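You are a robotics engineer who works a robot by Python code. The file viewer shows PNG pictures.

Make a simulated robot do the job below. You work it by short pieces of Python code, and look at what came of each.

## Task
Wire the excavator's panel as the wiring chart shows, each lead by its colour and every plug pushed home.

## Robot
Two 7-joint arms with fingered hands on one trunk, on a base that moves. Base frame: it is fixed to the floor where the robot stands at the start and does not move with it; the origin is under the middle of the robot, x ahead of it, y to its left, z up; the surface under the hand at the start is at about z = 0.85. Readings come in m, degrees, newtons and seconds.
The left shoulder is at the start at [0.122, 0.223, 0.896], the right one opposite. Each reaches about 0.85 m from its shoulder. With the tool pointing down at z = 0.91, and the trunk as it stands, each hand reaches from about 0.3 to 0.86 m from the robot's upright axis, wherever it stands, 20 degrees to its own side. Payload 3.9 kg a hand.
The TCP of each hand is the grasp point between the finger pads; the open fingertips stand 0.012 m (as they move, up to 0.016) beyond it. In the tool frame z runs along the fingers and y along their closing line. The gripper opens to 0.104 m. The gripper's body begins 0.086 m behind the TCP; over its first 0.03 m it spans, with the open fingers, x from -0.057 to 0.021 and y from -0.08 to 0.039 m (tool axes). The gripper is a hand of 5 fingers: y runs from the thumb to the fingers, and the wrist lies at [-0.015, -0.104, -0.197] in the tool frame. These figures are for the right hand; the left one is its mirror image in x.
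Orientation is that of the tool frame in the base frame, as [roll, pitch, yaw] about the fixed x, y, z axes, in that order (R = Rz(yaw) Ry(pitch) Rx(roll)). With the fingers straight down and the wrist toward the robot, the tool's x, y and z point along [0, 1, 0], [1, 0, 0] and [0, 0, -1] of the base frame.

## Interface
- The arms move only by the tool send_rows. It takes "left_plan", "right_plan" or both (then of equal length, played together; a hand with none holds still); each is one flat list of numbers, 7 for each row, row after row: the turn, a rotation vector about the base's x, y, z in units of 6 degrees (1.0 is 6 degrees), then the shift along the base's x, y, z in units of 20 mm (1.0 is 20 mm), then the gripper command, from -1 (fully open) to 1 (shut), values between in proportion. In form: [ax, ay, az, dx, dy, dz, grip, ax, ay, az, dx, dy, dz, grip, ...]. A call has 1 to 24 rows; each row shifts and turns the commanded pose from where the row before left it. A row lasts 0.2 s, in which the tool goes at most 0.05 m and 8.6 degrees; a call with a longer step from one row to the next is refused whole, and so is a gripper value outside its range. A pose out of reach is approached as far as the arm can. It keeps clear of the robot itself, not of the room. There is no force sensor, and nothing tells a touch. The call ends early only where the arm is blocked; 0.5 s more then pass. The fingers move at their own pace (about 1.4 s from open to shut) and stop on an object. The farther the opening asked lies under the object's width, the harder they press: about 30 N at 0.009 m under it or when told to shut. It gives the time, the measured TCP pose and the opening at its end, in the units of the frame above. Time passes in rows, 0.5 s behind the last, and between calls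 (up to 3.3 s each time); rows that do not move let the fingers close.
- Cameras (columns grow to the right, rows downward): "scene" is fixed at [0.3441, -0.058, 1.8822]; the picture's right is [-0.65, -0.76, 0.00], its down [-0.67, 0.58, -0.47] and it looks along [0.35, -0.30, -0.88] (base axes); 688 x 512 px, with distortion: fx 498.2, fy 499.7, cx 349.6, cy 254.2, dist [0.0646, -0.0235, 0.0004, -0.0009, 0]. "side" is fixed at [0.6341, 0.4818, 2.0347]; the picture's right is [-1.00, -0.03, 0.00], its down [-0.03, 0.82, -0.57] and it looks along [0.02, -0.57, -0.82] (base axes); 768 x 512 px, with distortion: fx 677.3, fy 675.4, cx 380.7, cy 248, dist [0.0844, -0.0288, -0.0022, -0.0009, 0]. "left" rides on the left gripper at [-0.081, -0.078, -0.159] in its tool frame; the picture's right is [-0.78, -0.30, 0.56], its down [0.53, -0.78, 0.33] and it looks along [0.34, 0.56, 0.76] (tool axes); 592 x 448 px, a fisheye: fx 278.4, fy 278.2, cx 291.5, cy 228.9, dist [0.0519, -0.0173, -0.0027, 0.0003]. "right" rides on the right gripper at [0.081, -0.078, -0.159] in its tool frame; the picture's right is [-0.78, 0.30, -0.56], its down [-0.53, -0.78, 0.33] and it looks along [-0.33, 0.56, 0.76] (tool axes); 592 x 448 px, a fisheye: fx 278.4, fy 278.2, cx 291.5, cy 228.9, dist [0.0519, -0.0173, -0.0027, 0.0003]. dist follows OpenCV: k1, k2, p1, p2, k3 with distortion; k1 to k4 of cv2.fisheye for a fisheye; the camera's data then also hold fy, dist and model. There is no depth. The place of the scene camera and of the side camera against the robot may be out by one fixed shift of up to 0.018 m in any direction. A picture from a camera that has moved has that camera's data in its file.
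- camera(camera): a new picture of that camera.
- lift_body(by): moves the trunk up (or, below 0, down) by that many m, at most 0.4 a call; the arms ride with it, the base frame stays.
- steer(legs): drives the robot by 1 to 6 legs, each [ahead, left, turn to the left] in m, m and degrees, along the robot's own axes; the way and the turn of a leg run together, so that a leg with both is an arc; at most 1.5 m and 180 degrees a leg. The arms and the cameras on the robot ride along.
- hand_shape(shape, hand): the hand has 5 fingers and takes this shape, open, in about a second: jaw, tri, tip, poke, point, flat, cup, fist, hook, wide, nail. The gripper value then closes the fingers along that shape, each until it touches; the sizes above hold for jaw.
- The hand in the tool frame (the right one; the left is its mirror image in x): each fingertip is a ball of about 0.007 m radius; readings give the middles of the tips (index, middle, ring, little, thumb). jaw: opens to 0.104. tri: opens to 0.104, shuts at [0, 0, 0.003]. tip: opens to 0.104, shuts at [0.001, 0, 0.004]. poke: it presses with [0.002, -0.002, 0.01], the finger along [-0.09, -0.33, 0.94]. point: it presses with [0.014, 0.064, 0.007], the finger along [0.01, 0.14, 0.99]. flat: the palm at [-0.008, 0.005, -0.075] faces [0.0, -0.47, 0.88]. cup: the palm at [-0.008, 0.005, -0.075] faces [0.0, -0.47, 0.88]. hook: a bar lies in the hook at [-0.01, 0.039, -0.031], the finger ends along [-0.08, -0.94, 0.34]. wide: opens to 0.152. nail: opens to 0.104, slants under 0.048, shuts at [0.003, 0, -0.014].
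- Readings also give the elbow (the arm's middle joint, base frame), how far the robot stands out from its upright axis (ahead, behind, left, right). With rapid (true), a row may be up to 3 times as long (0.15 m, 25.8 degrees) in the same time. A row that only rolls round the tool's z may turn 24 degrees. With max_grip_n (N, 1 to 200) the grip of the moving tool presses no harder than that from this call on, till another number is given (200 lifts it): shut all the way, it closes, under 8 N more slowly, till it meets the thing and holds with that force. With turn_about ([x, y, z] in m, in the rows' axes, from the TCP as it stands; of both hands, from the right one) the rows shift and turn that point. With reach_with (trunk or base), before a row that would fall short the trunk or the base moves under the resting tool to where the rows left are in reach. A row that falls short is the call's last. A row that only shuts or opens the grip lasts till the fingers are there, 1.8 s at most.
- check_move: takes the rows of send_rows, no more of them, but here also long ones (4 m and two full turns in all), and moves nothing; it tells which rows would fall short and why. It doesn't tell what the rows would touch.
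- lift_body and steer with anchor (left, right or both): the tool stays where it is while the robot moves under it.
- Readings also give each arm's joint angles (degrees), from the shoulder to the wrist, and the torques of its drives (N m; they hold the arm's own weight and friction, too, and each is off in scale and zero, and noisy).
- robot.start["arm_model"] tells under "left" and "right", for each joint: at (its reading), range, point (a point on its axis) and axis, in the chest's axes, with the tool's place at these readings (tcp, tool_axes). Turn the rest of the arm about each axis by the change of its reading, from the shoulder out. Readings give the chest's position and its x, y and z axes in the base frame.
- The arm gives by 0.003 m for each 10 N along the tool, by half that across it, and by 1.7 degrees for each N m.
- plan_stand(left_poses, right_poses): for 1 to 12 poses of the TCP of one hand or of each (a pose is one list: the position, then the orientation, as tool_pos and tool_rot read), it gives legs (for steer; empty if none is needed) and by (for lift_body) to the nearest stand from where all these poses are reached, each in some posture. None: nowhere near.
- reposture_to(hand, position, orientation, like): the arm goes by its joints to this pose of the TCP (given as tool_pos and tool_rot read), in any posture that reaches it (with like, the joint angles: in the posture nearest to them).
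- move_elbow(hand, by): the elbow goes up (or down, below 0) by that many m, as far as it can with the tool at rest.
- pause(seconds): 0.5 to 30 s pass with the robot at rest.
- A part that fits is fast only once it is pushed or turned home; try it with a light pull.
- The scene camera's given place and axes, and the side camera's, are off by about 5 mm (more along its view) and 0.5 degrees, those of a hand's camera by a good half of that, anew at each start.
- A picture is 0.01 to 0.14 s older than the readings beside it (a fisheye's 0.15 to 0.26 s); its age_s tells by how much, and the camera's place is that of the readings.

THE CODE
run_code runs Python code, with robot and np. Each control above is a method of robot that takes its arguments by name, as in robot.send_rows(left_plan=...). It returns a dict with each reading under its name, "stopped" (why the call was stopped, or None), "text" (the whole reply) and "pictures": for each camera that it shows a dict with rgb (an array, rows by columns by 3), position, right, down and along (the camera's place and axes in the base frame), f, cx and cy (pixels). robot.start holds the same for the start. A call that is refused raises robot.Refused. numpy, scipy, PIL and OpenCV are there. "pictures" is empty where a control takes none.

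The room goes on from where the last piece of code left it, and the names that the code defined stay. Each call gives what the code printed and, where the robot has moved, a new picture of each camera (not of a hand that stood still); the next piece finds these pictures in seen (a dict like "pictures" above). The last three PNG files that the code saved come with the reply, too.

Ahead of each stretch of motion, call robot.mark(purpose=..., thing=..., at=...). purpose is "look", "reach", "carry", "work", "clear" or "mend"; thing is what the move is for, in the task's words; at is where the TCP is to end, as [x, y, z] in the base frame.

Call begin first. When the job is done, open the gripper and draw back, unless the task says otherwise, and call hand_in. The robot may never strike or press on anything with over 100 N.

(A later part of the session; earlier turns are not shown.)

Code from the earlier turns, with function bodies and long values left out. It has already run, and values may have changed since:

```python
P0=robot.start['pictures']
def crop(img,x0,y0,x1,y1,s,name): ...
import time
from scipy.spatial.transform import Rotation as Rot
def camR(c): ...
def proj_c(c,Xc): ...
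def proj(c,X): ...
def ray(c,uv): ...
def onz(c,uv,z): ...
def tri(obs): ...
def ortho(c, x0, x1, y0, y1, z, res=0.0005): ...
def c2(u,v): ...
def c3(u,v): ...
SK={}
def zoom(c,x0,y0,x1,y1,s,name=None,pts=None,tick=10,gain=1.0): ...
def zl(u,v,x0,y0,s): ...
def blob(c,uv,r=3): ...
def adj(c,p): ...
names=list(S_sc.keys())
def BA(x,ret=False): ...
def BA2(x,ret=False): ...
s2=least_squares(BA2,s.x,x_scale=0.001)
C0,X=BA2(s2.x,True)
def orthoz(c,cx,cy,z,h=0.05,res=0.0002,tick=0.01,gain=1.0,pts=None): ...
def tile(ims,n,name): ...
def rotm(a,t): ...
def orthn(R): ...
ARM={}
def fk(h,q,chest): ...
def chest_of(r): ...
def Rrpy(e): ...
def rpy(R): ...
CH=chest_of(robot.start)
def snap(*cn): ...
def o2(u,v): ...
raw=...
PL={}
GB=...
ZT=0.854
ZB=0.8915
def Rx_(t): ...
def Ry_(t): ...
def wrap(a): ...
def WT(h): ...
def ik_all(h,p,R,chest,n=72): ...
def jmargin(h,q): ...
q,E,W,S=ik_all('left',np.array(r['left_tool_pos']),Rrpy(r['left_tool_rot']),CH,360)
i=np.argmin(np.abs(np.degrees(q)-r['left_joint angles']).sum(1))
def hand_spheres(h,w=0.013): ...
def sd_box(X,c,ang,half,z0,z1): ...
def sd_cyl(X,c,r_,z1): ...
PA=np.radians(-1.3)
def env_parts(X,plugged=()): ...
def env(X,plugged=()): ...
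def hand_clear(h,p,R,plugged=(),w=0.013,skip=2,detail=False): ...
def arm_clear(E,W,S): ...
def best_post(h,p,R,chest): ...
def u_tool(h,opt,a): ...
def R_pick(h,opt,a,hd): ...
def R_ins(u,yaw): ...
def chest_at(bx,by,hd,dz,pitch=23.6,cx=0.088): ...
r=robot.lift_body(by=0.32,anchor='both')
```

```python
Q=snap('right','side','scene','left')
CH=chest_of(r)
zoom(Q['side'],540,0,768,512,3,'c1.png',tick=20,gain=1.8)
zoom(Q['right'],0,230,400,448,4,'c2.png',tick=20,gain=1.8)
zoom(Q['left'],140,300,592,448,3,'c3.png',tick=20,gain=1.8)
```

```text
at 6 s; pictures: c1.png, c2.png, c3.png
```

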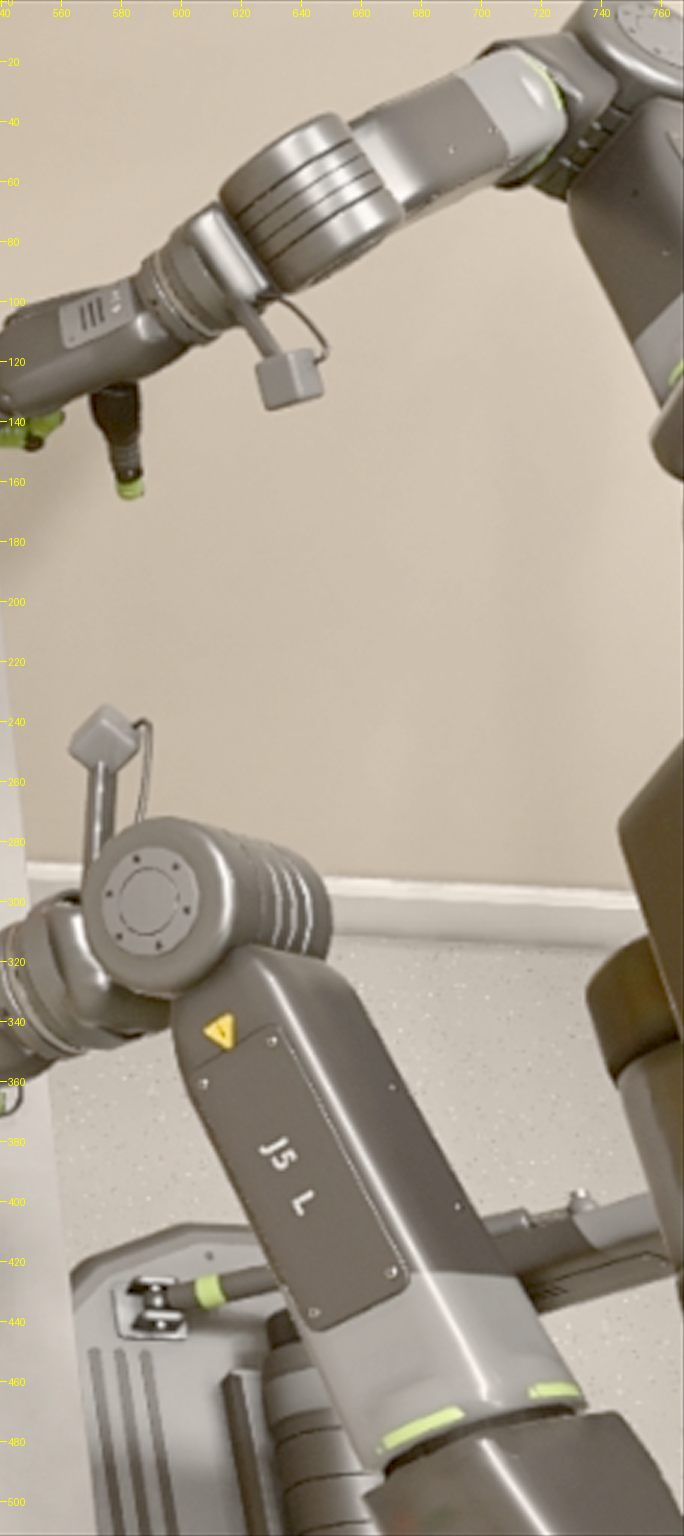

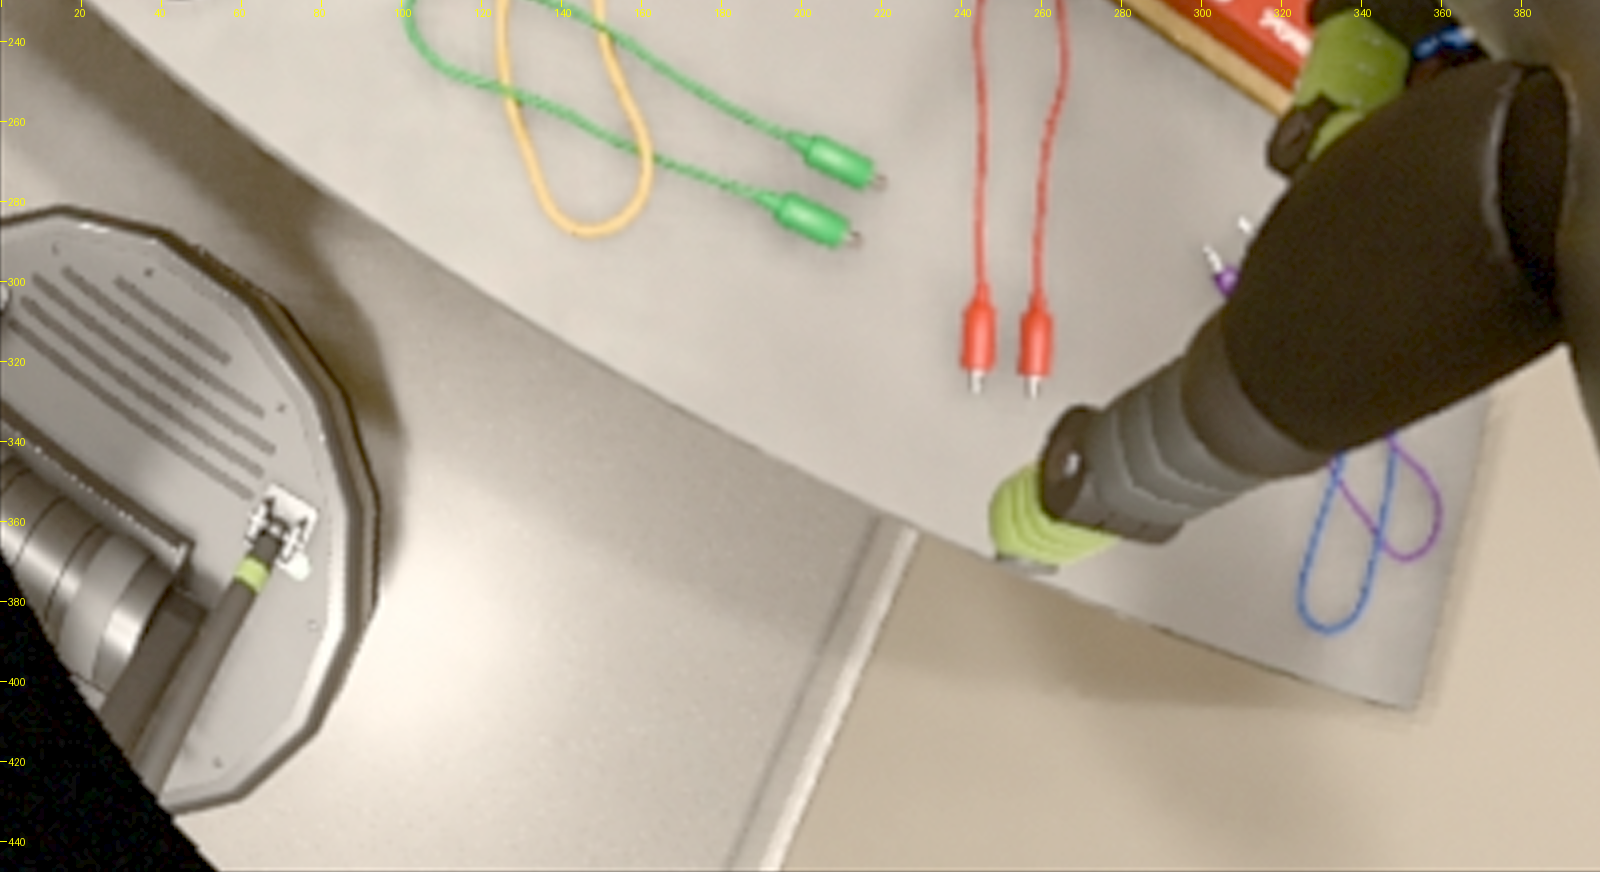

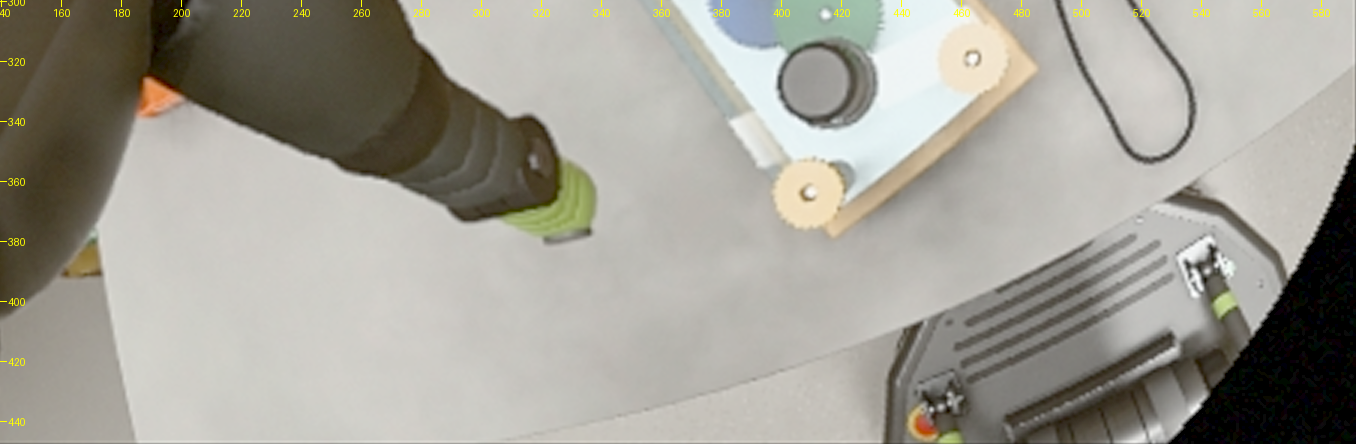

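```python
WIRE={'white':('R1','IC'),'yellow':('R2','IA'),'orange':('R3','ID'),'purple':('R4','IB'),'blue':('OA','DIP'),'green':('OB','SLEW'),'black':('OC','BOOM'),'pink':('OD','BUC'),'red':('BAT','PW')}
def chest_up(bx,by,hd): return chest_at(bx,by,hd,0.3413,0.2,-0.0286)
def mm(h,p,R,ch):
    b=best_post(h,p,R,ch); return -1 if b is None else min(b['m'],b['c']*1000/2)
t0=time.time()
import itertools
ST=list(itertools.product((0.06,0.14,0.2),(0.1,0,-0.1,-0.2,-0.3),(-40,-20,0,20)))
RES={}
for st in ST:
    ch=chest_up(*st);row={}
    for col in raw:
        c,hd=PL[col,0]
        for h in('left','right'):
            for opt in'AB':
                R=R_pick(h,opt,42,hd)
                row[col,h[0]+opt]=mm(h,c,R,ch) if hand_clear(h,c+[0,0,.003],R)>0 else -1
    RES[st]=row
    print(st,' | '.join(col[:3]+' '+','.join('%s%d'%(k,row[col,k]) for k in('lA','rA','lB','rB') if row[col,k]>9) for col in raw))
print(time.time()-t0)
```

```text
(0.06, 0.1, -40) whi lA24 | pin  | ora  | bla lA13,rB32 | yel rA43,lB25,rB26 | gre lA14,lB19,rB49 | red  | pur  | blu 
(0.06, 0.1, -20) whi  | pin  | ora  | bla rB51 | yel rA36,lB15,rB55 | gre rA14,rB39 | red rB22 | pur  | blu rA26
(0.06, 0.1, 0) whi  | pin  | ora  | bla rB35 | yel rA23,rB54 | gre rA15,rB25 | red rB21 | pur rA36 | blu rA56
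(0.06, 0.1, 20) whi  | pin  | ora  | bla rB23 | yel rA13,rB41 | gre rA15,rB16 | red rB25 | pur rA43 | blu rA47
(0.06, 0, -40) whi lA26 | pin  | ora  | bla lA13,rB23 | yel lA10,rA32,lB23,rB25 | gre lA18,lB34,rB41 | red lA24,rB11 | pur  | blu rA20
(0.06, 0, -20) whi  | pin  | ora  | bla lA14,rB45 | yel rA36,lB24,rB54 | gre lA15,rA12,lB12,rB34 | red rB17 | pur rA54 | blu rA53
(0.06, 0, 0) whi  | pin  | ora  | bla rB35 | yel rA24,lB16,rB46 | gre rA14,rB21 | red rA9,rB15 | pur rA52 | blu rA52
(0.06, 0, 20) whi  | pin  | ora  | bla rB22 | yel rA14,rB32 | gre rA17,rB11 | red rA21,rB16 | pur rA44 | blu rA44
(0.06, -0.1, -40) whi  | pin  | ora  | bla lA12,rB12 | yel lA14,rA19,lB19,rB19 | gre lA24,lB38,rB30 | red lA29 | pur rA44 | blu rA40
(0.06, -0.1, -20) whi  | pin  | ora  | bla lA13,rB31 | yel lA9,rA32,lB30,rB44 | gre lA25,lB33,rB31 | red lA19,rB15 | pur rA47 | blu rA49
(0.06, -0.1, 0) whi  | pin  | ora  | bla lA15,rB41 | yel rA32,lB31,rB44 | gre lA20,rA15,rB23 | red rA20,rB14 | pur rA47 | blu rA46
(0.06, -0.1, 20) whi  | pin  | ora  | bla lA9,rB27 | yel rA21,lB18,rB29 | gre rA16,rB12 | red rA28,rB14 | pur rA38 | blu rA37
(0.06, -0.2, -40) whi  | pin  | ora lA21 | bla lA18 | yel lA14,rB9 | gre lA19,lB38,rB17 | red lA36,lB10 | pur rA37 | blu rA37,lB21
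(0.06, -0.2, -20) whi  | pin  | ora  | bla lA20,rB15 | yel lA13,rA17,lB18,rB31 | gre lA29,lB33,rB22 | red lA26,rA10,rB13 | pur rA40 | blu rA43
(0.06, -0.2, 0) whi  | pin  | ora  | bla lA20,rB34 | yel rA24,lB30,rB47 | gre lA36,rA13,lB25,rB23 | red lA12,rA28,rB14 | pur rA35 | blu rA37
(0.06, -0.2, 20) whi  | pin  | ora  | bla lA19,rB37 | yel rA24,lB35,rB32 | gre lA22,rA18,rB20 | red rA19,rB13 | pur rA28 | blu rA26
(0.06, -0.3, -40) whi  | pin  | ora lA16 | bla lA13 | yel lA13 | gre lA10,lB34 | red lA36,lB22 | pur rA31,lB17 | blu rA26,lB40
(0.06, -0.3, -20) whi  | pin  | ora  | bla lA23 | yel lA12,lB12,rB16 | gre lA19,lB35,rB12 | red lA29,rA15 | pur rA34 | blu rA32,lB17
(0.06, -0.3, 0) whi  | pin  | ora  | bla lA28,rB17 | yel lA14,rA14,lB23,rB38 | gre lA30,lB35,rB14 | red lA30,rA15,rB13 | pur rA26 | blu rA33
(0.06, -0.3, 20) whi  | pin  | ora  | bla lA28,rB37 | yel rA18,lB36,rB39 | gre lA39,rA16,lB14,rB15 | red rA10,rB15 | pur rA17 | blu rA21
(0.14, 0.1, -40) whi lA54 | pin  | ora  | bla lA13,rB45 | yel rA35,lB18,rB44 | gre lA9,rA15,lB24,rB40 | red rB22 | pur  | blu 
(0.14, 0.1, -20) whi lA31 | pin  | ora  | bla rB35 | yel rA22,rB54 | gre rA15,rB25 | red rB18 | pur rA31 | blu rA54
(0.14, 0.1, 0) whi  | pin  | ora  | bla rB21 | yel rA13,rB39 | gre rA15,rB15 | red rA10,rB20 | pur rA51 | blu rA52
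(0.14, 0.1, 20) whi  | pin  | ora rB40 | bla rB12 | yel rB29 | gre rA17,rB9 | red rA19,rB30 | pur rA40 | blu rA49
(0.14, 0, -40) whi lA52 | pin  | ora lA32 | bla lA11,rB35 | yel lA11,rA33,lB15,rB40 | gre lA13,lB36,rB33 | red lA28,rB17 | pur rA44 | blu rA52
(0.14, 0, -20) whi lA37 | pin  | ora  | bla lA11,rB34 | yel rA23,lB18,rB46 | gre lA10,rA13,lB18,rB21 | red rB14 | pur rA52 | blu rA52
(0.14, 0, 0) whi  | pin  | ora  | bla rB21 | yel rA14,lB15,rB31 | gre rA14,rB10 | red rA19,rB12 | pur rA48 | blu rA47
(0.14, 0, 20) whi  | pin  | ora rB32 | bla rB11 | yel rB20 | gre rA16 | red rA28,rB13 | pur rA43 | blu rA44
(0.14, -0.1, -40) whi lA52 | pin  | ora lA34 | bla lA10,rB22 | yel lA15,rA28,lB15,rB32 | gre lA18,lB38,rB32 | red lA38,rB13 | pur rA47 | blu rA50
(0.14, -0.1, -20) whi lA31 | pin  | ora  | bla lA11,rB37 | yel rA30,lB24,rB43 | gre lA19,rA13,lB33,rB22 | red lA22,rA19,rB13 | pur rA49 | blu rA47
(0.14, -0.1, 0) whi  | pin  | ora  | bla lA11,rB27 | yel rA22,lB27,rB28 | gre lA19,rA17,lB14,rB13 | red rA28,rB12 | pur rA40 | blu rA34
(0.14, -0.1, 20) whi  | pin  | ora  | bla lA10,rB16 | yel rA15,lB22,rB16 | gre lA10,rA20 | red rA35,rB11 | pur rA32 | blu rA28
(0.14, -0.2, -40) whi lA42 | pin lB19 | ora lA34 | bla lA13 | yel lA16,rA14,rB21 | gre lA15,lB30,rB23 | red lA38,lB22 | pur rA41 | blu rA43,lB18
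(0.14, -0.2, -20) whi  | pin  | ora lA21 | bla lA18,rB21 | yel lA13,rA21,lB11,rB39 | gre lA23,lB35,rB24 | red lA35,rA27,rB13 | pur rA35 | blu rA37
(0.14, -0.2, 0) whi  | pin  | ora  | bla lA20,rB36 | yel rA23,lB20,rB32 | gre lA31,rA16,lB28,rB22 | red lA17,rA13,rB14 | pur rA25 | blu rA24
(0.14, -0.2, 20) whi  | pin  | ora  | bla lA20,rB28 | yel rA24,lB29,rB19 | gre lA27,rA22,lB11,rB13 | red rA14,rB15 | pur rA21 | blu rA17
(0.14, -0.3, -40) whi  | pin lB29 | ora lA37 | bla  | yel lA14 | gre lB21,rB11 | red lA28,lB28 | pur rA35,lB10 | blu rA31,lB35
(0.14, -0.3, -20) whi  | pin  | ora lA30 | bla lA14 | yel lA12,rB24 | gre lA12,lB34,rB13 | red lA36,rA14,lB17 | pur rA26 | blu rA33,lB16
(0.14, -0.3, 0) whi  | pin  | ora  | bla lA23,rB18 | yel lA12,rA12,lB12,rB36 | gre lA20,rA11,lB33,rB14 | red lA28,rB16 | pur rA16 | blu rA21
(0.14, -0.3, 20) whi  | pin  | ora  | bla lA28,rB34 | yel rA14,lB23,rB28 | gre lA28,rA22,lB25,rB13 | red lA16,rB18 | pur rA11 | blu rA12
(0.2, 0.1, -40) whi lA55 | pin  | ora lA39 | bla lA9,rB38 | yel rA25,lB12,rB52 | gre rA14,lB23,rB30 | red rB20 | pur  | blu rA37
(0.2, 0.1, -20) whi lA55 | pin  | ora  | bla rB24 | yel rA15,rB43 | gre rA13,rB17 | red rB18 | pur rA44 | blu rA58
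(0.2, 0.1, 0) whi  | pin  | ora rB29 | bla rB13 | yel rB30 | gre rA13,rB9 | red rA18,rB16 | pur rA45 | blu rA47
(0.2, 0.1, 20) whi rB12 | pin  | ora rB44 | bla  | yel rB23 | gre rA19 | red rA29,rB27 | pur rA32 | blu rA49
(0.2, 0, -40) whi lA54 | pin  | ora lA41 | bla lA12,rB35 | yel lA9,rA24,lB13,rB50 | gre lA10,rA12,lB36,rB23 | red lA26,rB15 | pur rA54 | blu rA54
(0.2, 0, -20) whi lA54 | pin  | ora lA25 | bla rB24 | yel rA16,lB14,rB34 | gre rA14,lB19,rB12 | red rA16,rB14 | pur rA53 | blu rA53
(0.2, 0, 0) whi lA25 | pin  | ora  | bla rB13 | yel rA9,lB14,rB21 | gre rA16 | red rA23,rB11 | pur rA43 | blu rA43
(0.2, 0, 20) whi  | pin  | ora rB38 | bla  | yel lB9,rB13 | gre rA19 | red rA39,rB12 | pur rA38 | blu rA40
(0.2, -0.1, -40) whi lA56 | pin lB18 | ora lA39 | bla lA10,rB28 | yel lA18,rA28,lB15,rB40 | gre lA15,lB34,rB22 | red lA39,rA14,rB13 | pur rA50 | blu rA50
(0.2, -0.1, -20) whi lA46 | pin  | ora lA31 | bla lA10,rB29 | yel rA23,lB21,rB31 | gre lA16,rA14,lB33,rB14 | red lA21,rA25,rB12 | pur rA43 | blu rA38
(0.2, -0.1, 0) whi lA20 | pin  | ora  | bla lA12,rB19 | yel rA17,lB27,rB19 | gre lA17,rA18,lB16 | red rA29,rB12 | pur rA36 | blu rA27
(0.2, -0.1, 20) whi  | pin  | ora rB37 | bla lA12,rB11 | yel rA13,lB25,rB9 | gre lA13,rA21 | red rA29,rB12 | pur rA32 | blu rA24
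(0.2, -0.2, -40) whi lA54 | pin lB22 | ora lA35 | bla lA11,rB14 | yel lA18,rA20,rB28 | gre lA16,lB22,rB27 | red lA34,rA22,lB25,rB9 | pur rA41 | blu rA42,lB14
(0.2, -0.2, -20) whi lA46 | pin  | ora lA32 | bla lA18,rB24 | yel lA15,rA24,rB34 | gre lA21,rA10,lB33,rB22 | red lA35,rA18,rB13 | pur rA28 | blu rA28
(0.2, -0.2, 0) whi  | pin  | ora  | bla lA20,rB32 | yel rA24,lB14,rB23 | gre lA26,rA20,lB31,rB16 | red lA19,rB14 | pur rA21 | blu rA17
(0.2, -0.2, 20) whi  | pin  | ora  | bla lA21,rB23 | yel rA22,lB21,rB12 | gre lA30,rA23,lB14,rB11 | red rA11,rB17 | pur rA14 | blu rA12
(0.2, -0.3, -40) whi lA35 | pin lB27 | ora lA42 | bla  | yel lA14,rB15 | gre lB13,rB17 | red lA21,rA16,lB34 | pur rA30 | blu rA35,lB30
(0.2, -0.3, -20) whi lA18 | pin lB20 | ora lA31 | bla lA9 | yel lA13,rB28 | gre lA9,lB25,rB17 | red lA33,lB19,rB10 | pur rA18 | blu rA23,lB13
(0.2, -0.3, 0) whi  | pin  | ora lA20 | bla lA16,rB18 | yel lA11,rA11,rB32 | gre lA14,rA14,lB31,rB15 | red lA31,rB16 | pur rA11 | blu rA13
(0.2, -0.3, 20) whi  | pin  | ora  | bla lA25,rB31 | yel rA12,lB14,rB22 | gre lA21,rA24,lB28,rB13 | red lA18,rB19 | pur rA9 | blu 
5.789405345916748
at 6 s; pictures: none, as the robot has not moved
```

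```python
SOCK=[k for k in names if k[0]!='s']
GR=0.015  # pinch point behind the plug's shoulder
def ins_pose(h,opt,a,k,yaw,dz=0):
    u=u_tool(h,opt,a);R=R_ins(u,yaw)
    pin=np.array([0,0,0.0035])
    return SK[k]+[0,0,GR+dz]-R@pin,R
def rng(l):
    out=[];s=None
    for y,ok in l+[(999,False)]:
        if ok and s is None: s=y
        if not ok and s is not None: out.append(f'{s}..{py}');s=None
        py=y
    return ','.join(out)
for st in[(0.15,-0.08,-15),(0.18,-0.1,-25),(0.2,-0.1,-35)]:
    ch=chest_up(*st);print(st)
    for k in SOCK:
        s_=''
        for h in('left','right'):
            for opt in'AB':
                l=[]
                for yaw in range(-180,180,15):
                    p,R=ins_pose(h,opt,42 if opt=='A' else 50,k,yaw)
                    l.append((yaw,hand_clear(h,p,R)>0.002 and mm(h,p,R,ch)>15))
                s_+=' %s%s %-22s'%(h[0],opt,rng(l))
        print('%5s'%k,s_)
```

```text
(0.15, -0.08, -15)
   R1  lA -150..-30              lB -45..75                rA 30..120                rB -90..15               
   R2  lA -150..-45              lB -45..60                rA 15..120                rB -90..15               
   R3  lA -150..-45              lB -45..60                rA 15..120                rB -105..15              
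   R4  lA -150..-60              lB -45..45                rA 0..120                 rB -105..15              
   IA  lA -180..-45,165..165     lB -75..60                rA 0..165                 rB -105..60              
   IB  lA -180..-45              lB -75..45                rA -15..150               rB -105..45              
   IC  lA -180..-60              lB -75..45                rA -15..150               rB -120..45              
   ID  lA -165..-75              lB -60..30                rA -30..150               rB -135..45              
   OA  lA -165..-90              lB -60..30                rA -45..150               rB -135..45              
   OB  lA -150..-90              lB -45..15                rA -45..135               rB -135..30              
   OC  lA -135..-105             lB -30..0                 rA -60..135               rB -150..30              
   OD  lA                        lB                        rA -60..135               rB -150..15              
   PW  lA                        lB                        rA -60..105               rB -150..0               
  BAT  lA                        lB                        rA -45..75                rB -165..-30             
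 BOOM  lA -135..-90              lB -30..30                rA -15..105               rB -120..0               
  DIP  lA                        lB                        rA -15..105               rB -120..0               
  BUC  lA                        lB                        rA -15..90                rB -135..-15             
 SLEW  lA                        lB                        rA -15..75                rB -120..-30             
(0.18, -0.1, -25)
   R1  lA -180..0                lB -75..90                rA 45..120                rB -60..15               
   R2  lA -180..-15              lB -75..90                rA 30..120                rB -75..15               
   R3  lA -180..-15              lB -60..75                rA 30..120                rB -75..15               
   R4  lA -165..-30              lB -60..75                rA 15..120                rB -90..15               
   IA  lA -180..-30,150..165     lB -120..15,45..75        rA 15..150                rB -90..45               
   IB  lA -180..-45,150..165     lB -105..60               rA 0..150                 rB -90..45               
   IC  lA -180..-45,150..165     lB -105..60               rA 0..150                 rB -105..45              
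   ID  lA -180..-45,165..165     lB -90..45                rA -15..150               rB -105..45              
   OA  lA -180..-60,165..165     lB -75..45                rA -30..150               rB -120..30              
   OB  lA -180..-75              lB -75..30                rA -30..135               rB -135..30              
   OC  lA -180..-75              lB -75..30                rA -45..135               rB -135..30              
   OD  lA -165..-90              lB -60..15                rA -45..135               rB -150..15              
   PW  lA -150..-120             lB -45..0                 rA -60..105               rB -150..0               
  BAT  lA                        lB                        rA -45..75                rB -150..-30             
 BOOM  lA -165..-60              lB -60..45                rA 0..105                 rB -105..0               
  DIP  lA -150..-75              lB -45..30                rA -15..105               rB -120..0               
  BUC  lA -120..-105             lB -15..0                 rA -15..90                rB -120..-15             
 SLEW  lA                        lB                        rA -15..75                rB -120..-30             
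(0.2, -0.1, -35)
   R1  lA -180..-15,165..165     lB -75..90                rA 60..105                rB -45..0                
   R2  lA -180..0,165..165       lB -75..90                rA 45..105                rB -60..0                
   R3  lA -180..0,165..165       lB -75..90                rA 45..105                rB -60..0                
   R4  lA -180..-15,165..165     lB -75..90                rA 30..105                rB -75..0                
   IA  lA -180..-60,135..165     lB -135..15,75..75        rA 15..150                rB -75..45               
   IB  lA -180..-45,135..165     lB -135..15               rA 15..150                rB -90..45               
   IC  lA -180..-30,135..165     lB -120..75               rA 0..150                 rB -90..45               
   ID  lA -180..-45,150..165     lB -120..60               rA 0..150                 rB -105..30              
   OA  lA -180..-45,150..165     lB -105..45               rA -15..135               rB -105..30              
   OB  lA -180..-60,165..165     lB -90..45                rA -15..135               rB -120..30              
   OC  lA -180..-60,165..165     lB -90..45                rA -30..120               rB -120..15              
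   OD  lA -180..-75              lB -75..30                rA -30..120               rB -135..15              
   PW  lA -180..-90              lB -60..15                rA -45..105               rB -150..0               
  BAT  lA -135..-120             lB -30..-15               rA -45..75                rB -150..-30             
 BOOM  lA -180..-30              lB -75..75                rA 15..105                rB -90..0                
  DIP  lA -165..-60              lB -60..45                rA 0..90                  rB -105..-15             
  BUC  lA -150..-75              lB -45..30                rA 0..90                  rB -105..-30             
 SLEW  lA -120..-120             lB -15..-15               rA -15..75                rB -120..-45
at 6 s; pictures: none, as the robot has not moved
```

```python
from scipy.spatial.transform import Slerp
LAST={'r':r}
def pose(h,r=None):
    r=r or LAST['r']; return np.array(r[h+'_tool_pos']),Rrpy(r[h+'_tool_rot'])
GRIP={'left':-1.0,'right':-1.0}
def gcmd(w): return float(np.clip(1-2*w/0.104,-1,1))
def smooth_path(ps,Rs,rc=0.04,m=400):
    """polyline through ps with rounded corners; turn spread by slerp between the given Rs (None = free)"""
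    ps=[np.array(p,float) for p in ps];pts=[ps[0]];idx=[0]
    for i in range(1,len(ps)):
        a=pts[-1]
        if i<len(ps)-1:
            d1=ps[i]-ps[i-1];d2=ps[i+1]-ps[i];l1=np.linalg.norm(d1);l2=np.linalg.norm(d2)
            r_=rc[i-1] if hasattr(rc,'__len__') else rc
            b=ps[i]-d1/l1*min(r_,l1*(0.5 if i>1 else 0.8));c=ps[i]+d2/l2*min(r_,l2*(0.5 if i<len(ps)-2 else 0.8))
            pts+=[a+(b-a)*t for t in np.linspace(0,1,61)[1:]]
            pts+=[(1-t)**2*b+2*t*(1-t)*ps[i]+t*t*c for t in np.linspace(0,1,31)[1:]];idx.append(len(pts)-16)
        else:
            pts+=[a+(ps[i]-a)*t for t in np.linspace(0,1,61)[1:]];idx.append(len(pts)-1)
    pts=np.array(pts);s=np.r_[0,np.cumsum(np.linalg.norm(np.diff(pts,axis=0),axis=1)+1e-7)]
    kk=[(s[i],R) for i,R in zip(idx,Rs) if R is not None]
    RR=Slerp([k[0] for k in kk],Rot.from_matrix([k[1] for k in kk]))(s)
    return pts,RR
def timed(pts,RR,v=0.042,w=7.5,n=None,e0=1.5,e1=2.5):
    c=np.maximum(np.linalg.norm(np.diff(pts,axis=0),axis=1)/v,np.degrees((RR[1:]*RR[:-1].inv()).magnitude())/w)+1e-9
    c=np.r_[0,np.cumsum(c)];T=c[-1]
    def prof(n):
        t=np.arange(n)+.5;return np.minimum(1,np.minimum(t/e0 if e0 else 1,(n-t)/e1 if e1 else 1))
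    if n is None:
        n=1
        while prof(n).sum()<T: n+=1
    sp=prof(n);cs=np.cumsum(sp)/sp.sum()*T;cs[-1]=T
    P=np.array([np.interp(cs,c,pts[:,i]) for i in range(3)]).T
    return P,Slerp(c,RR)(np.minimum(cs,T)).as_matrix()
def to_rows(p0,R0,P,Rs,g):
    rows=[];g=np.broadcast_to(g,len(P))
    for p,R,gi in zip(P,Rs,g):
        rows.append(list(np.degrees(Rot.from_matrix(R@R0.T).as_rotvec())/6)+list((p-p0)/0.02)+[float(gi)]);p0,R0=p,R
    return np.array(rows)
def plan(h,ps,Rs,g=None,rc=0.04,start=None,**kw):
    p0,R0=start or pose(h)
    pts,RR=smooth_path([p0]+list(ps),[R0]+list(Rs),rc)
    P,RS=timed(pts,RR,**kw)
    return to_rows(p0,R0,P,RS,GRIP[h] if g is None else g),P,RS
LOG=[]
def brief(r,hands):
    print('t',r['t'],'stopped:',r['stopped'],'chest',r['chest position'],'base',r['robot x, y, heading'])
    for h in hands:
        print(h,r[h+'_tool_pos'],r[h+'_tool_rot'],'open',r[h+'_opening'],'\n   q',r[h+'_joint angles'],'elbow',r[h+'_elbow'],'\n   tips',r[h+'_fingertips'][0],r[h+'_fingertips'][4],'tau',r[h+'_joint torques'])
def send(left=None,right=None,quiet=False,**kw):
    a={};hs=[]
    for h,rows in(('left',left),('right',right)):
        if rows is not None: a[h+'_plan']=[float(x) for x in np.asarray(rows).ravel()];hs.append(h)
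    r=robot.send_rows(**a,**kw);LAST['r']=r;LOG.append((left,right,kw,{k:v for k,v in r.items() if k!='pictures'}))
    for h,rows in(('left',left),('right',right)):
        if rows is not None: GRIP[h]=float(np.asarray(rows).reshape(-1,7)[-1,6])
    if not quiet: brief(r,hs)
    return r
def chk(h,rows):
    t=robot.check_move(**{h+'_plan':[float(x) for x in np.asarray(rows).ravel()]})['text'];print(t.split('\n'+h+' fingertips')[0]);return t
PICS=[('start',P0,{k:v for k,v in robot.start.items() if k!='pictures'}),('lifted',Q,r)]
tgt=np.array([0.30,-0.40,0.96])
rows,P,RS=plan('right',[tgt],[Rrpy([180,0,90])],g=gcmd(0.020))
print(len(rows));t=chk('right',rows)
if t.startswith('every row'):
    robot.mark(purpose='look',thing='the room under the table, where the base must go',at=list(tgt))
    r=send(right=rows);print(r['pictures'].keys());print(r['right_fingertips'])
```

```text
7
every row is in reach
t 8.7 stopped: None chest [-0.0298, -0.001, 1.2558] base [0.0, 0.001, -0.2]
right [0.2999, -0.3988, 0.9614] [179.8, -0.1, 90.0] open 0.0197 
   q [-36.4, 52.0, 34.5, 134.6, -129.2, 69.3, -160.9] elbow [-0.0905, -0.4862, 1.0931] 
   tips [-0.0001, 0.0169, 0.0038] [-0.0003, -0.0176, 0.0027] tau [2.34, 8.4, 3.58, 3.94, -0.29, -0.97, 0.03]
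dict_keys([])
[[-0.0001, 0.0169, 0.0038], [-0.0093, -0.0042, -0.0473], [-0.0251, -0.007, -0.0562], [-0.037, -0.008, -0.0616], [-0.0003, -0.0176, 0.0027]]
at 9 s; pictures: scene, right, side
```

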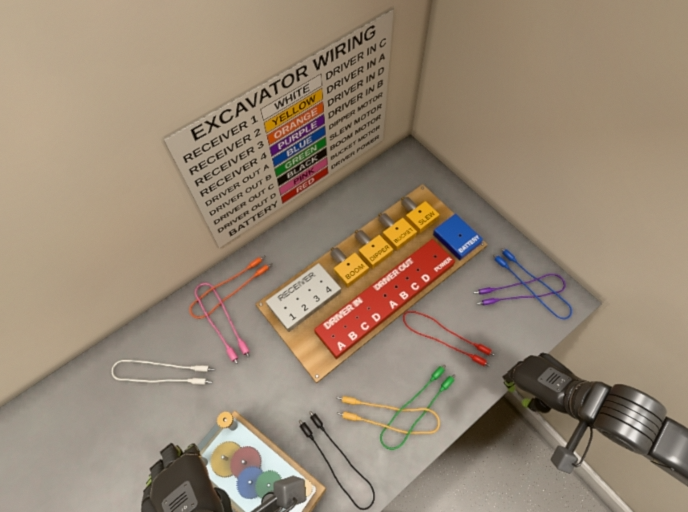

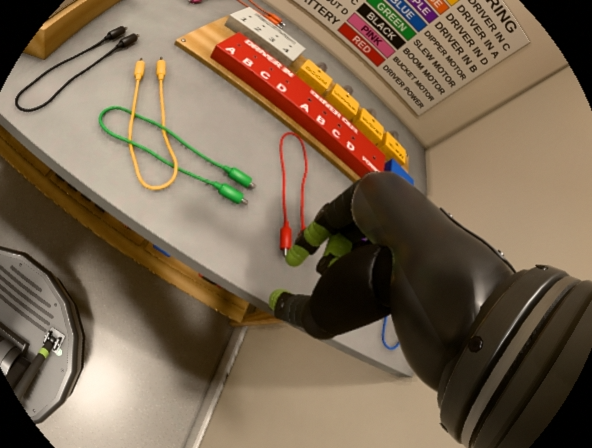

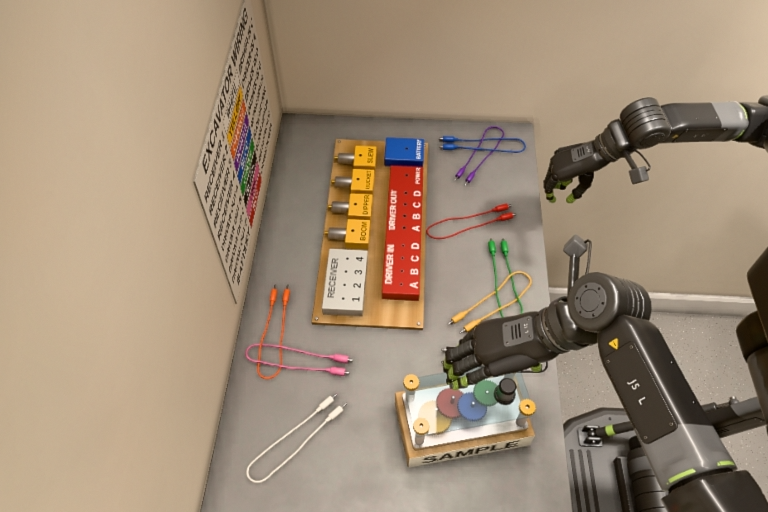

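```python
Q=dict(seen);PICS.append(('look',Q,r))
zoom(Q['right'],0,110,330,440,4,'c1.png',tick=20,gain=2.0)
zoom(Q['right'],190,270,330,370,9,'c2.png',tick=10,gain=2.0)
zoom(Q['right'],240,170,400,350,7,'c3.png',tick=10,gain=2.0)
```

```text
at 9 s; pictures: c1.png, c2.png, c3.png
```

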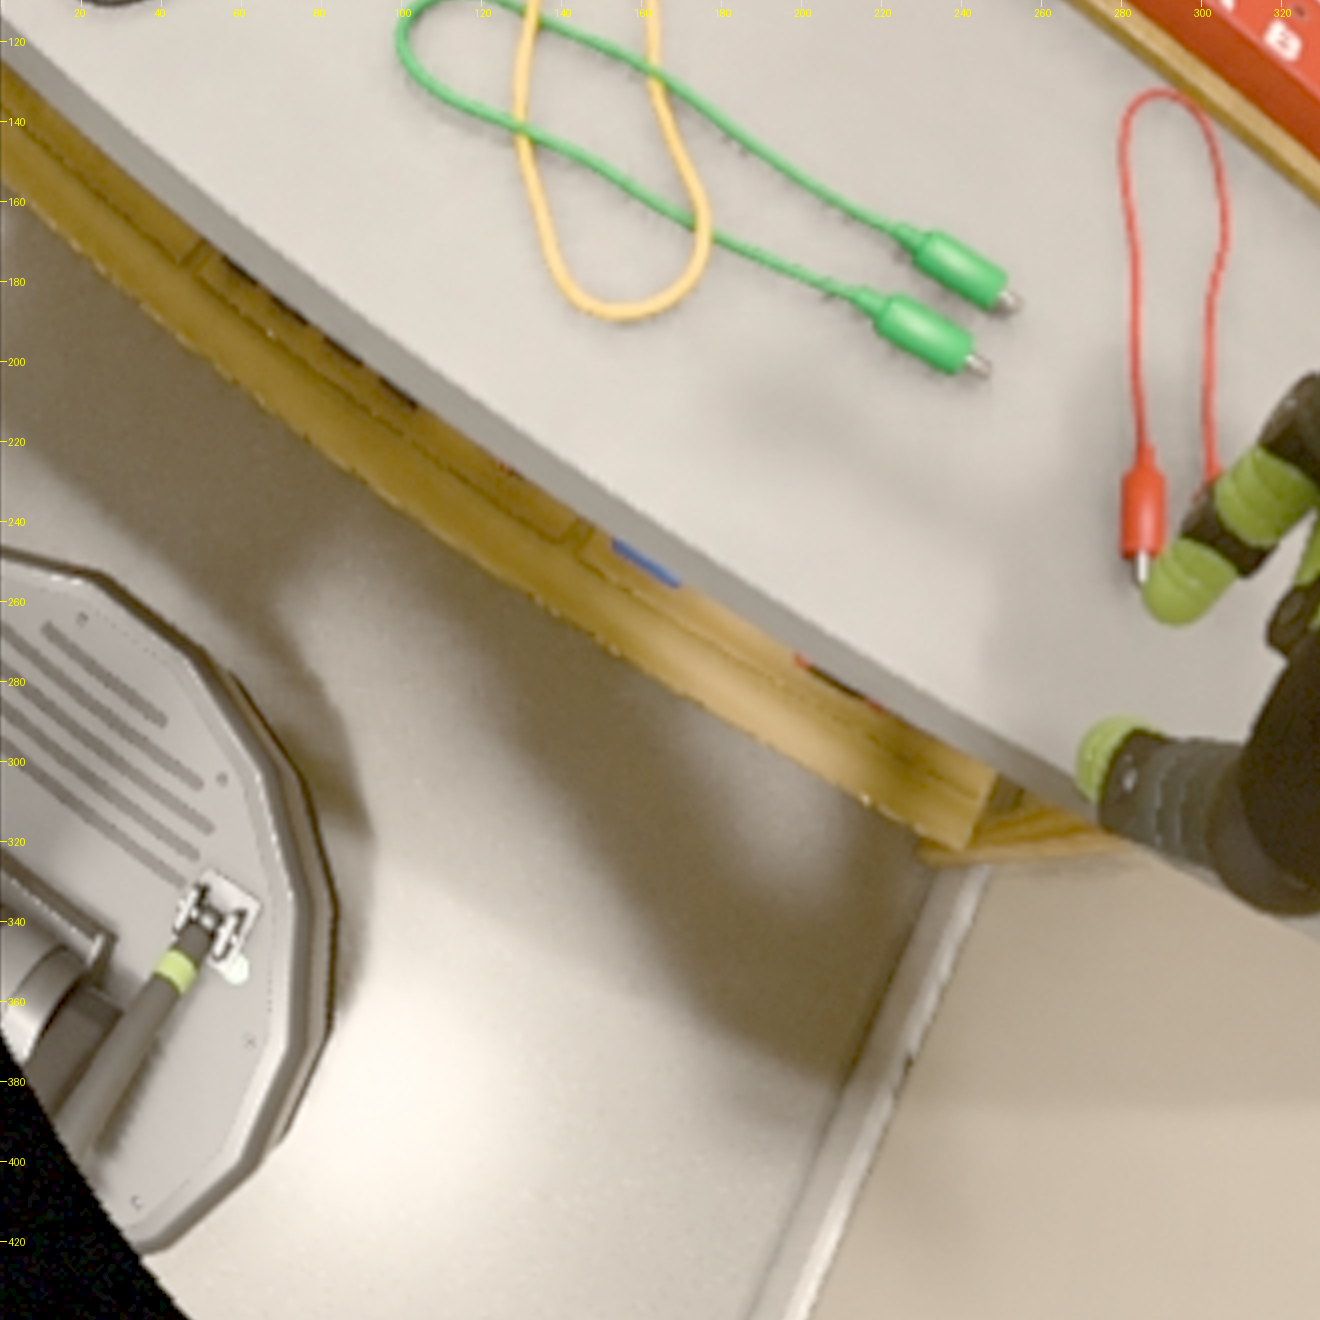

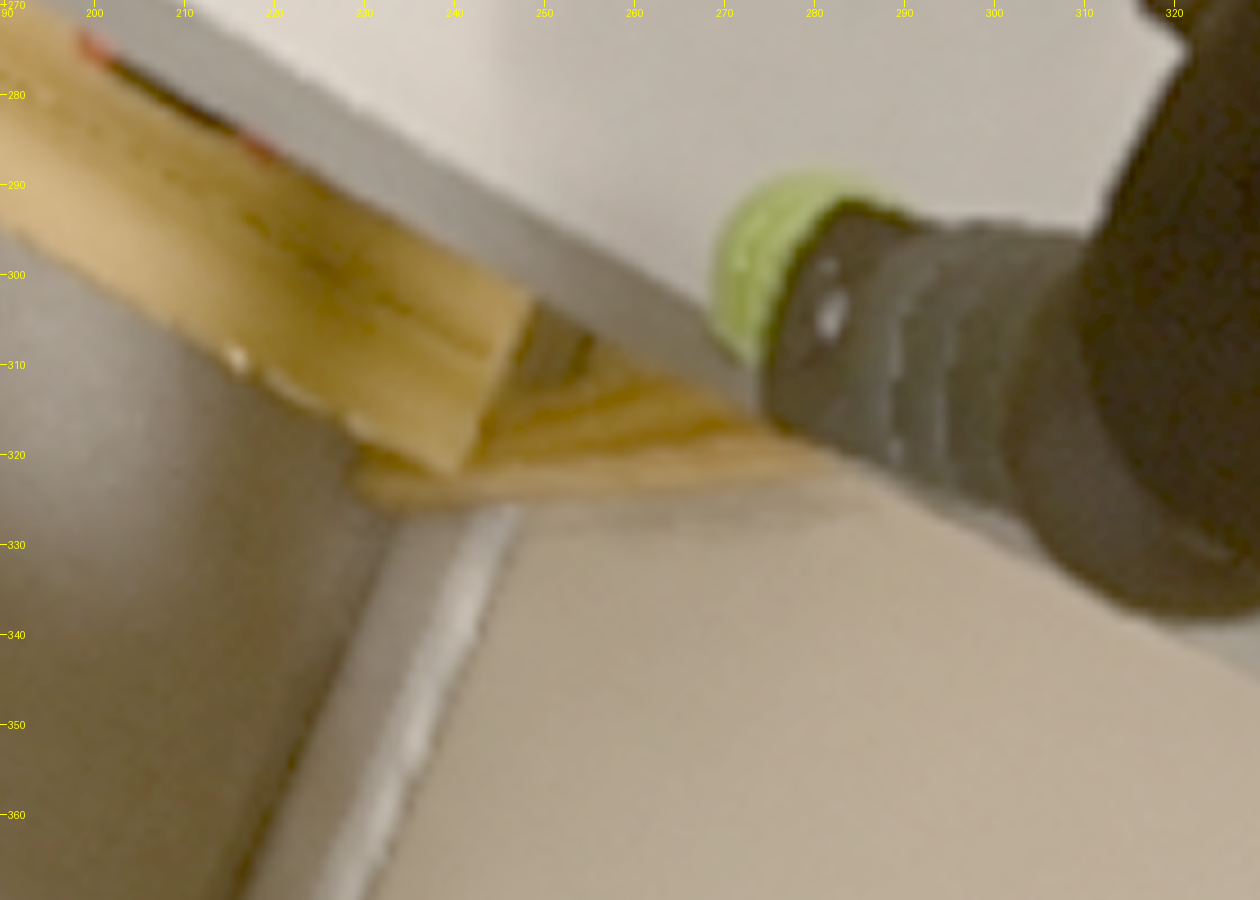

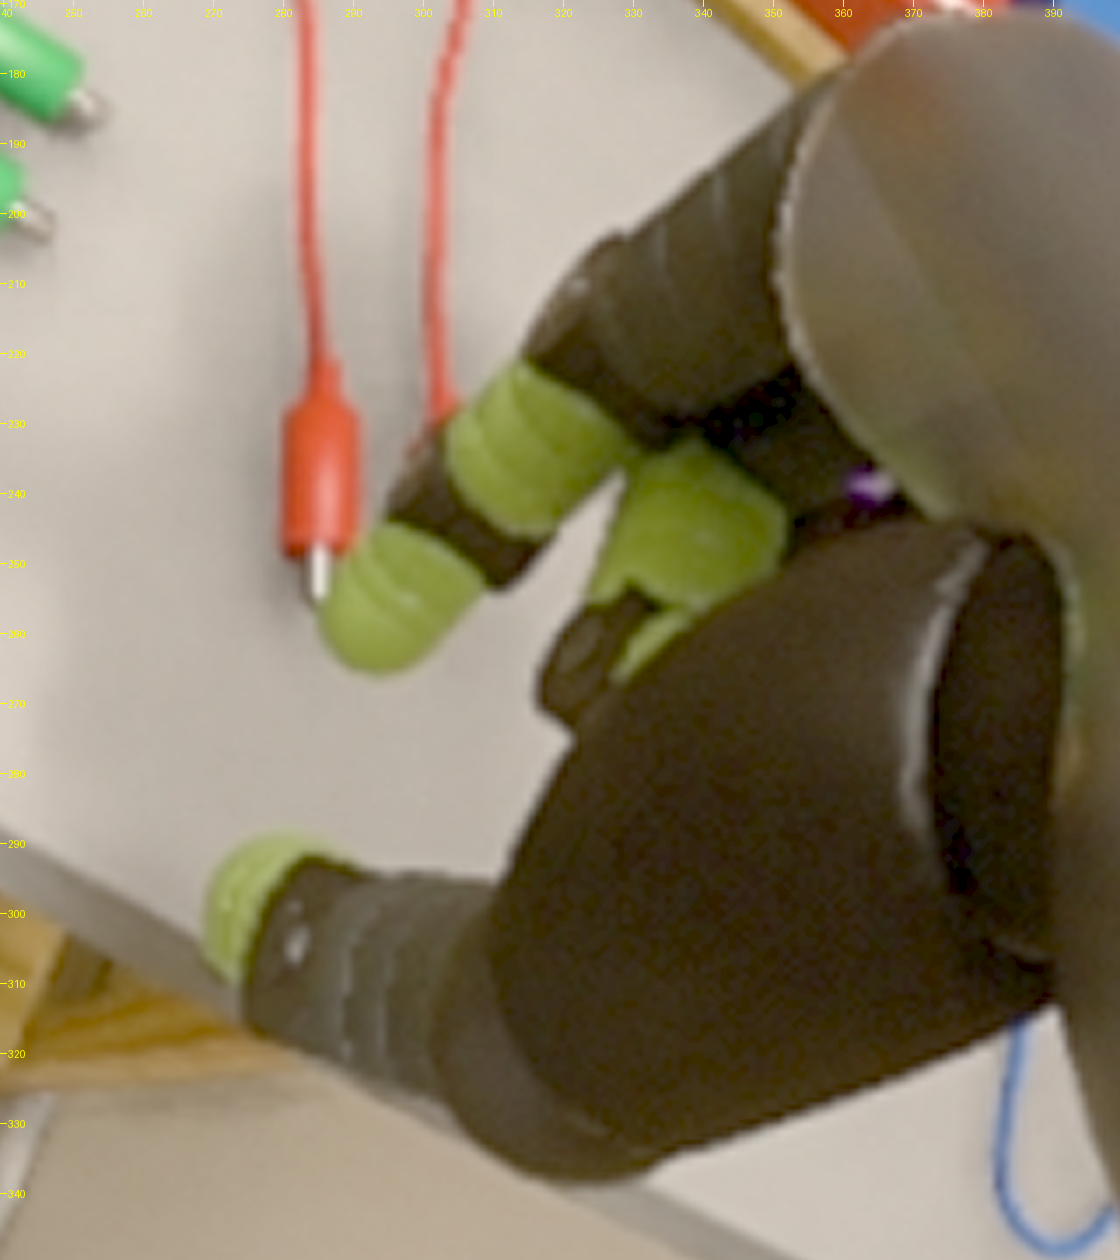

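```python
cr=adj(Q['right'],s2.x[18:24])
print('leg foot',onz(cr,(232,326),0),onz(cr,(229,323),0))
for z in(0.1,0.15,0.2,0.25): print('shelf',z,onz(cr,(240,322),z),onz(cr,(140,263),z),onz(cr,(40,192),z))
for a,b in(((69,365),(53,340)),((12,283),(0,247)),((58,302),(45,270))):
    print(tri([(C0['right'],np.array(a,float)),(cr,np.array(b,float))]))
print('screw',tri([(C0['right'],zl(281,408,0,230,4)),(cr,zl(222,778,0,110,4))]),tri([(C0['right'],zl(149,272,0,230,4)),(cr,zl(82,618,0,110,4))]),tri([(C0['right'],zl(313,627,0,230,4)),(cr,zl(250,1042,0,110,4))]))
for uv in[(0,246),(24,252),(58,279),(76,305),(85,338),(83,366),(71,395),(38,423)]:
    print([np.round(onz(cr,uv,z)[:2],3) for z in(0.08,0.14,0.2)],[round(np.hypot(*onz(cr,uv,z)[:2]),3) for z in(0.08,0.14,0.2)])
print('table underside',[onz(cr,(176,256),z) for z in(0.80,0.81,0.82)],onz(cr,(184,256),0.854),onz(cr,(100,198),0.854))
print(proj(cr,pose('right')[0]+pose('right')[1]@np.array(r['right_fingertips'][0])),proj(cr,pose('right')[0]+pose('right')[1]@np.array(r['right_fingertips'][4])))
```

```text
leg foot [ 0.447  -0.7151  0.    ] [ 0.4529 -0.6977  0.    ]
shelf 0.1 [ 0.4552 -0.7041  0.1   ] [ 0.4664 -0.2663  0.1   ] [0.4701 0.2044 0.1   ]
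shelf 0.15 [ 0.4436 -0.6852  0.15  ] [ 0.4543 -0.2689  0.15  ] [0.4578 0.1789 0.15  ]
shelf 0.2 [ 0.432  -0.6664  0.2   ] [ 0.4421 -0.2714  0.2   ] [0.4455 0.1533 0.2   ]
shelf 0.25 [ 0.4204 -0.6475  0.25  ] [ 0.43  -0.274  0.25 ] [0.4332 0.1278 0.25  ]
(array([ 0.1126, -0.1796,  0.365 ]), [array([ 0.5, -0.3]), array([-0.6,  0.4])])
(array([0.2148, 0.1477, 0.2215]), [array([ 2.1, -0.8]), array([-2.4,  0.8])])
(array([ 0.2532, -0.0366,  0.2437]), [array([ 0.1, -0. ]), array([-0.1,  0. ])])
screw (array([ 0.1914, -0.1245,  0.2769]), [array([-0.4,  0.2]), array([ 0.5, -0.2])]) (array([0.2227, 0.0307, 0.2673]), [array([-0.3,  0.2]), array([ 0.4, -0.2])]) (array([ 0.0451, -0.2233,  0.2813]), [array([-0.3,  0.3]), array([ 0.4, -0.3])])
[array([0.225, 0.216]), array([0.225, 0.186]), array([0.224, 0.155])] [np.float64(0.312), np.float64(0.292), np.float64(0.273)]
[array([0.265, 0.121]), array([0.262, 0.095]), array([0.259, 0.07 ])] [np.float64(0.291), np.float64(0.279), np.float64(0.269)]
[array([ 0.261, -0.042]), array([ 0.259, -0.058]), array([ 0.256, -0.074])] [np.float64(0.265), np.float64(0.265), np.float64(0.267)]
[array([ 0.222, -0.144]), array([ 0.221, -0.154]), array([ 0.221, -0.164])] [np.float64(0.264), np.float64(0.269), np.float64(0.275)]
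[array([ 0.141, -0.223]), array([ 0.145, -0.229]), array([ 0.15 , -0.234])] [np.float64(0.264), np.float64(0.271), np.float64(0.278)]
[array([ 0.053, -0.258]), array([ 0.062, -0.261]), array([ 0.072, -0.265])] [np.float64(0.263), np.float64(0.269), np.float64(0.274)]
[array([-0.06, -0.26]), array([-0.044, -0.263]), array([-0.028, -0.266])] [np.float64(0.266), np.float64(0.267), np.float64(0.268)]
[array([-0.22 , -0.189]), array([-0.195, -0.197]), array([-0.169, -0.204])] [np.float64(0.29), np.float64(0.277), np.float64(0.265)]
table underside [array([ 0.3266, -0.3338,  0.8   ]), array([ 0.3232, -0.3333,  0.81  ]), array([ 0.3199, -0.3329,  0.82  ])] [ 0.3128 -0.3382  0.854 ] [ 0.3158 -0.2356  0.854 ]
[[290.7054 257.6992]] [[276.9486 298.9644]]
at 9 s; pictures: none, as the robot has not moved
```

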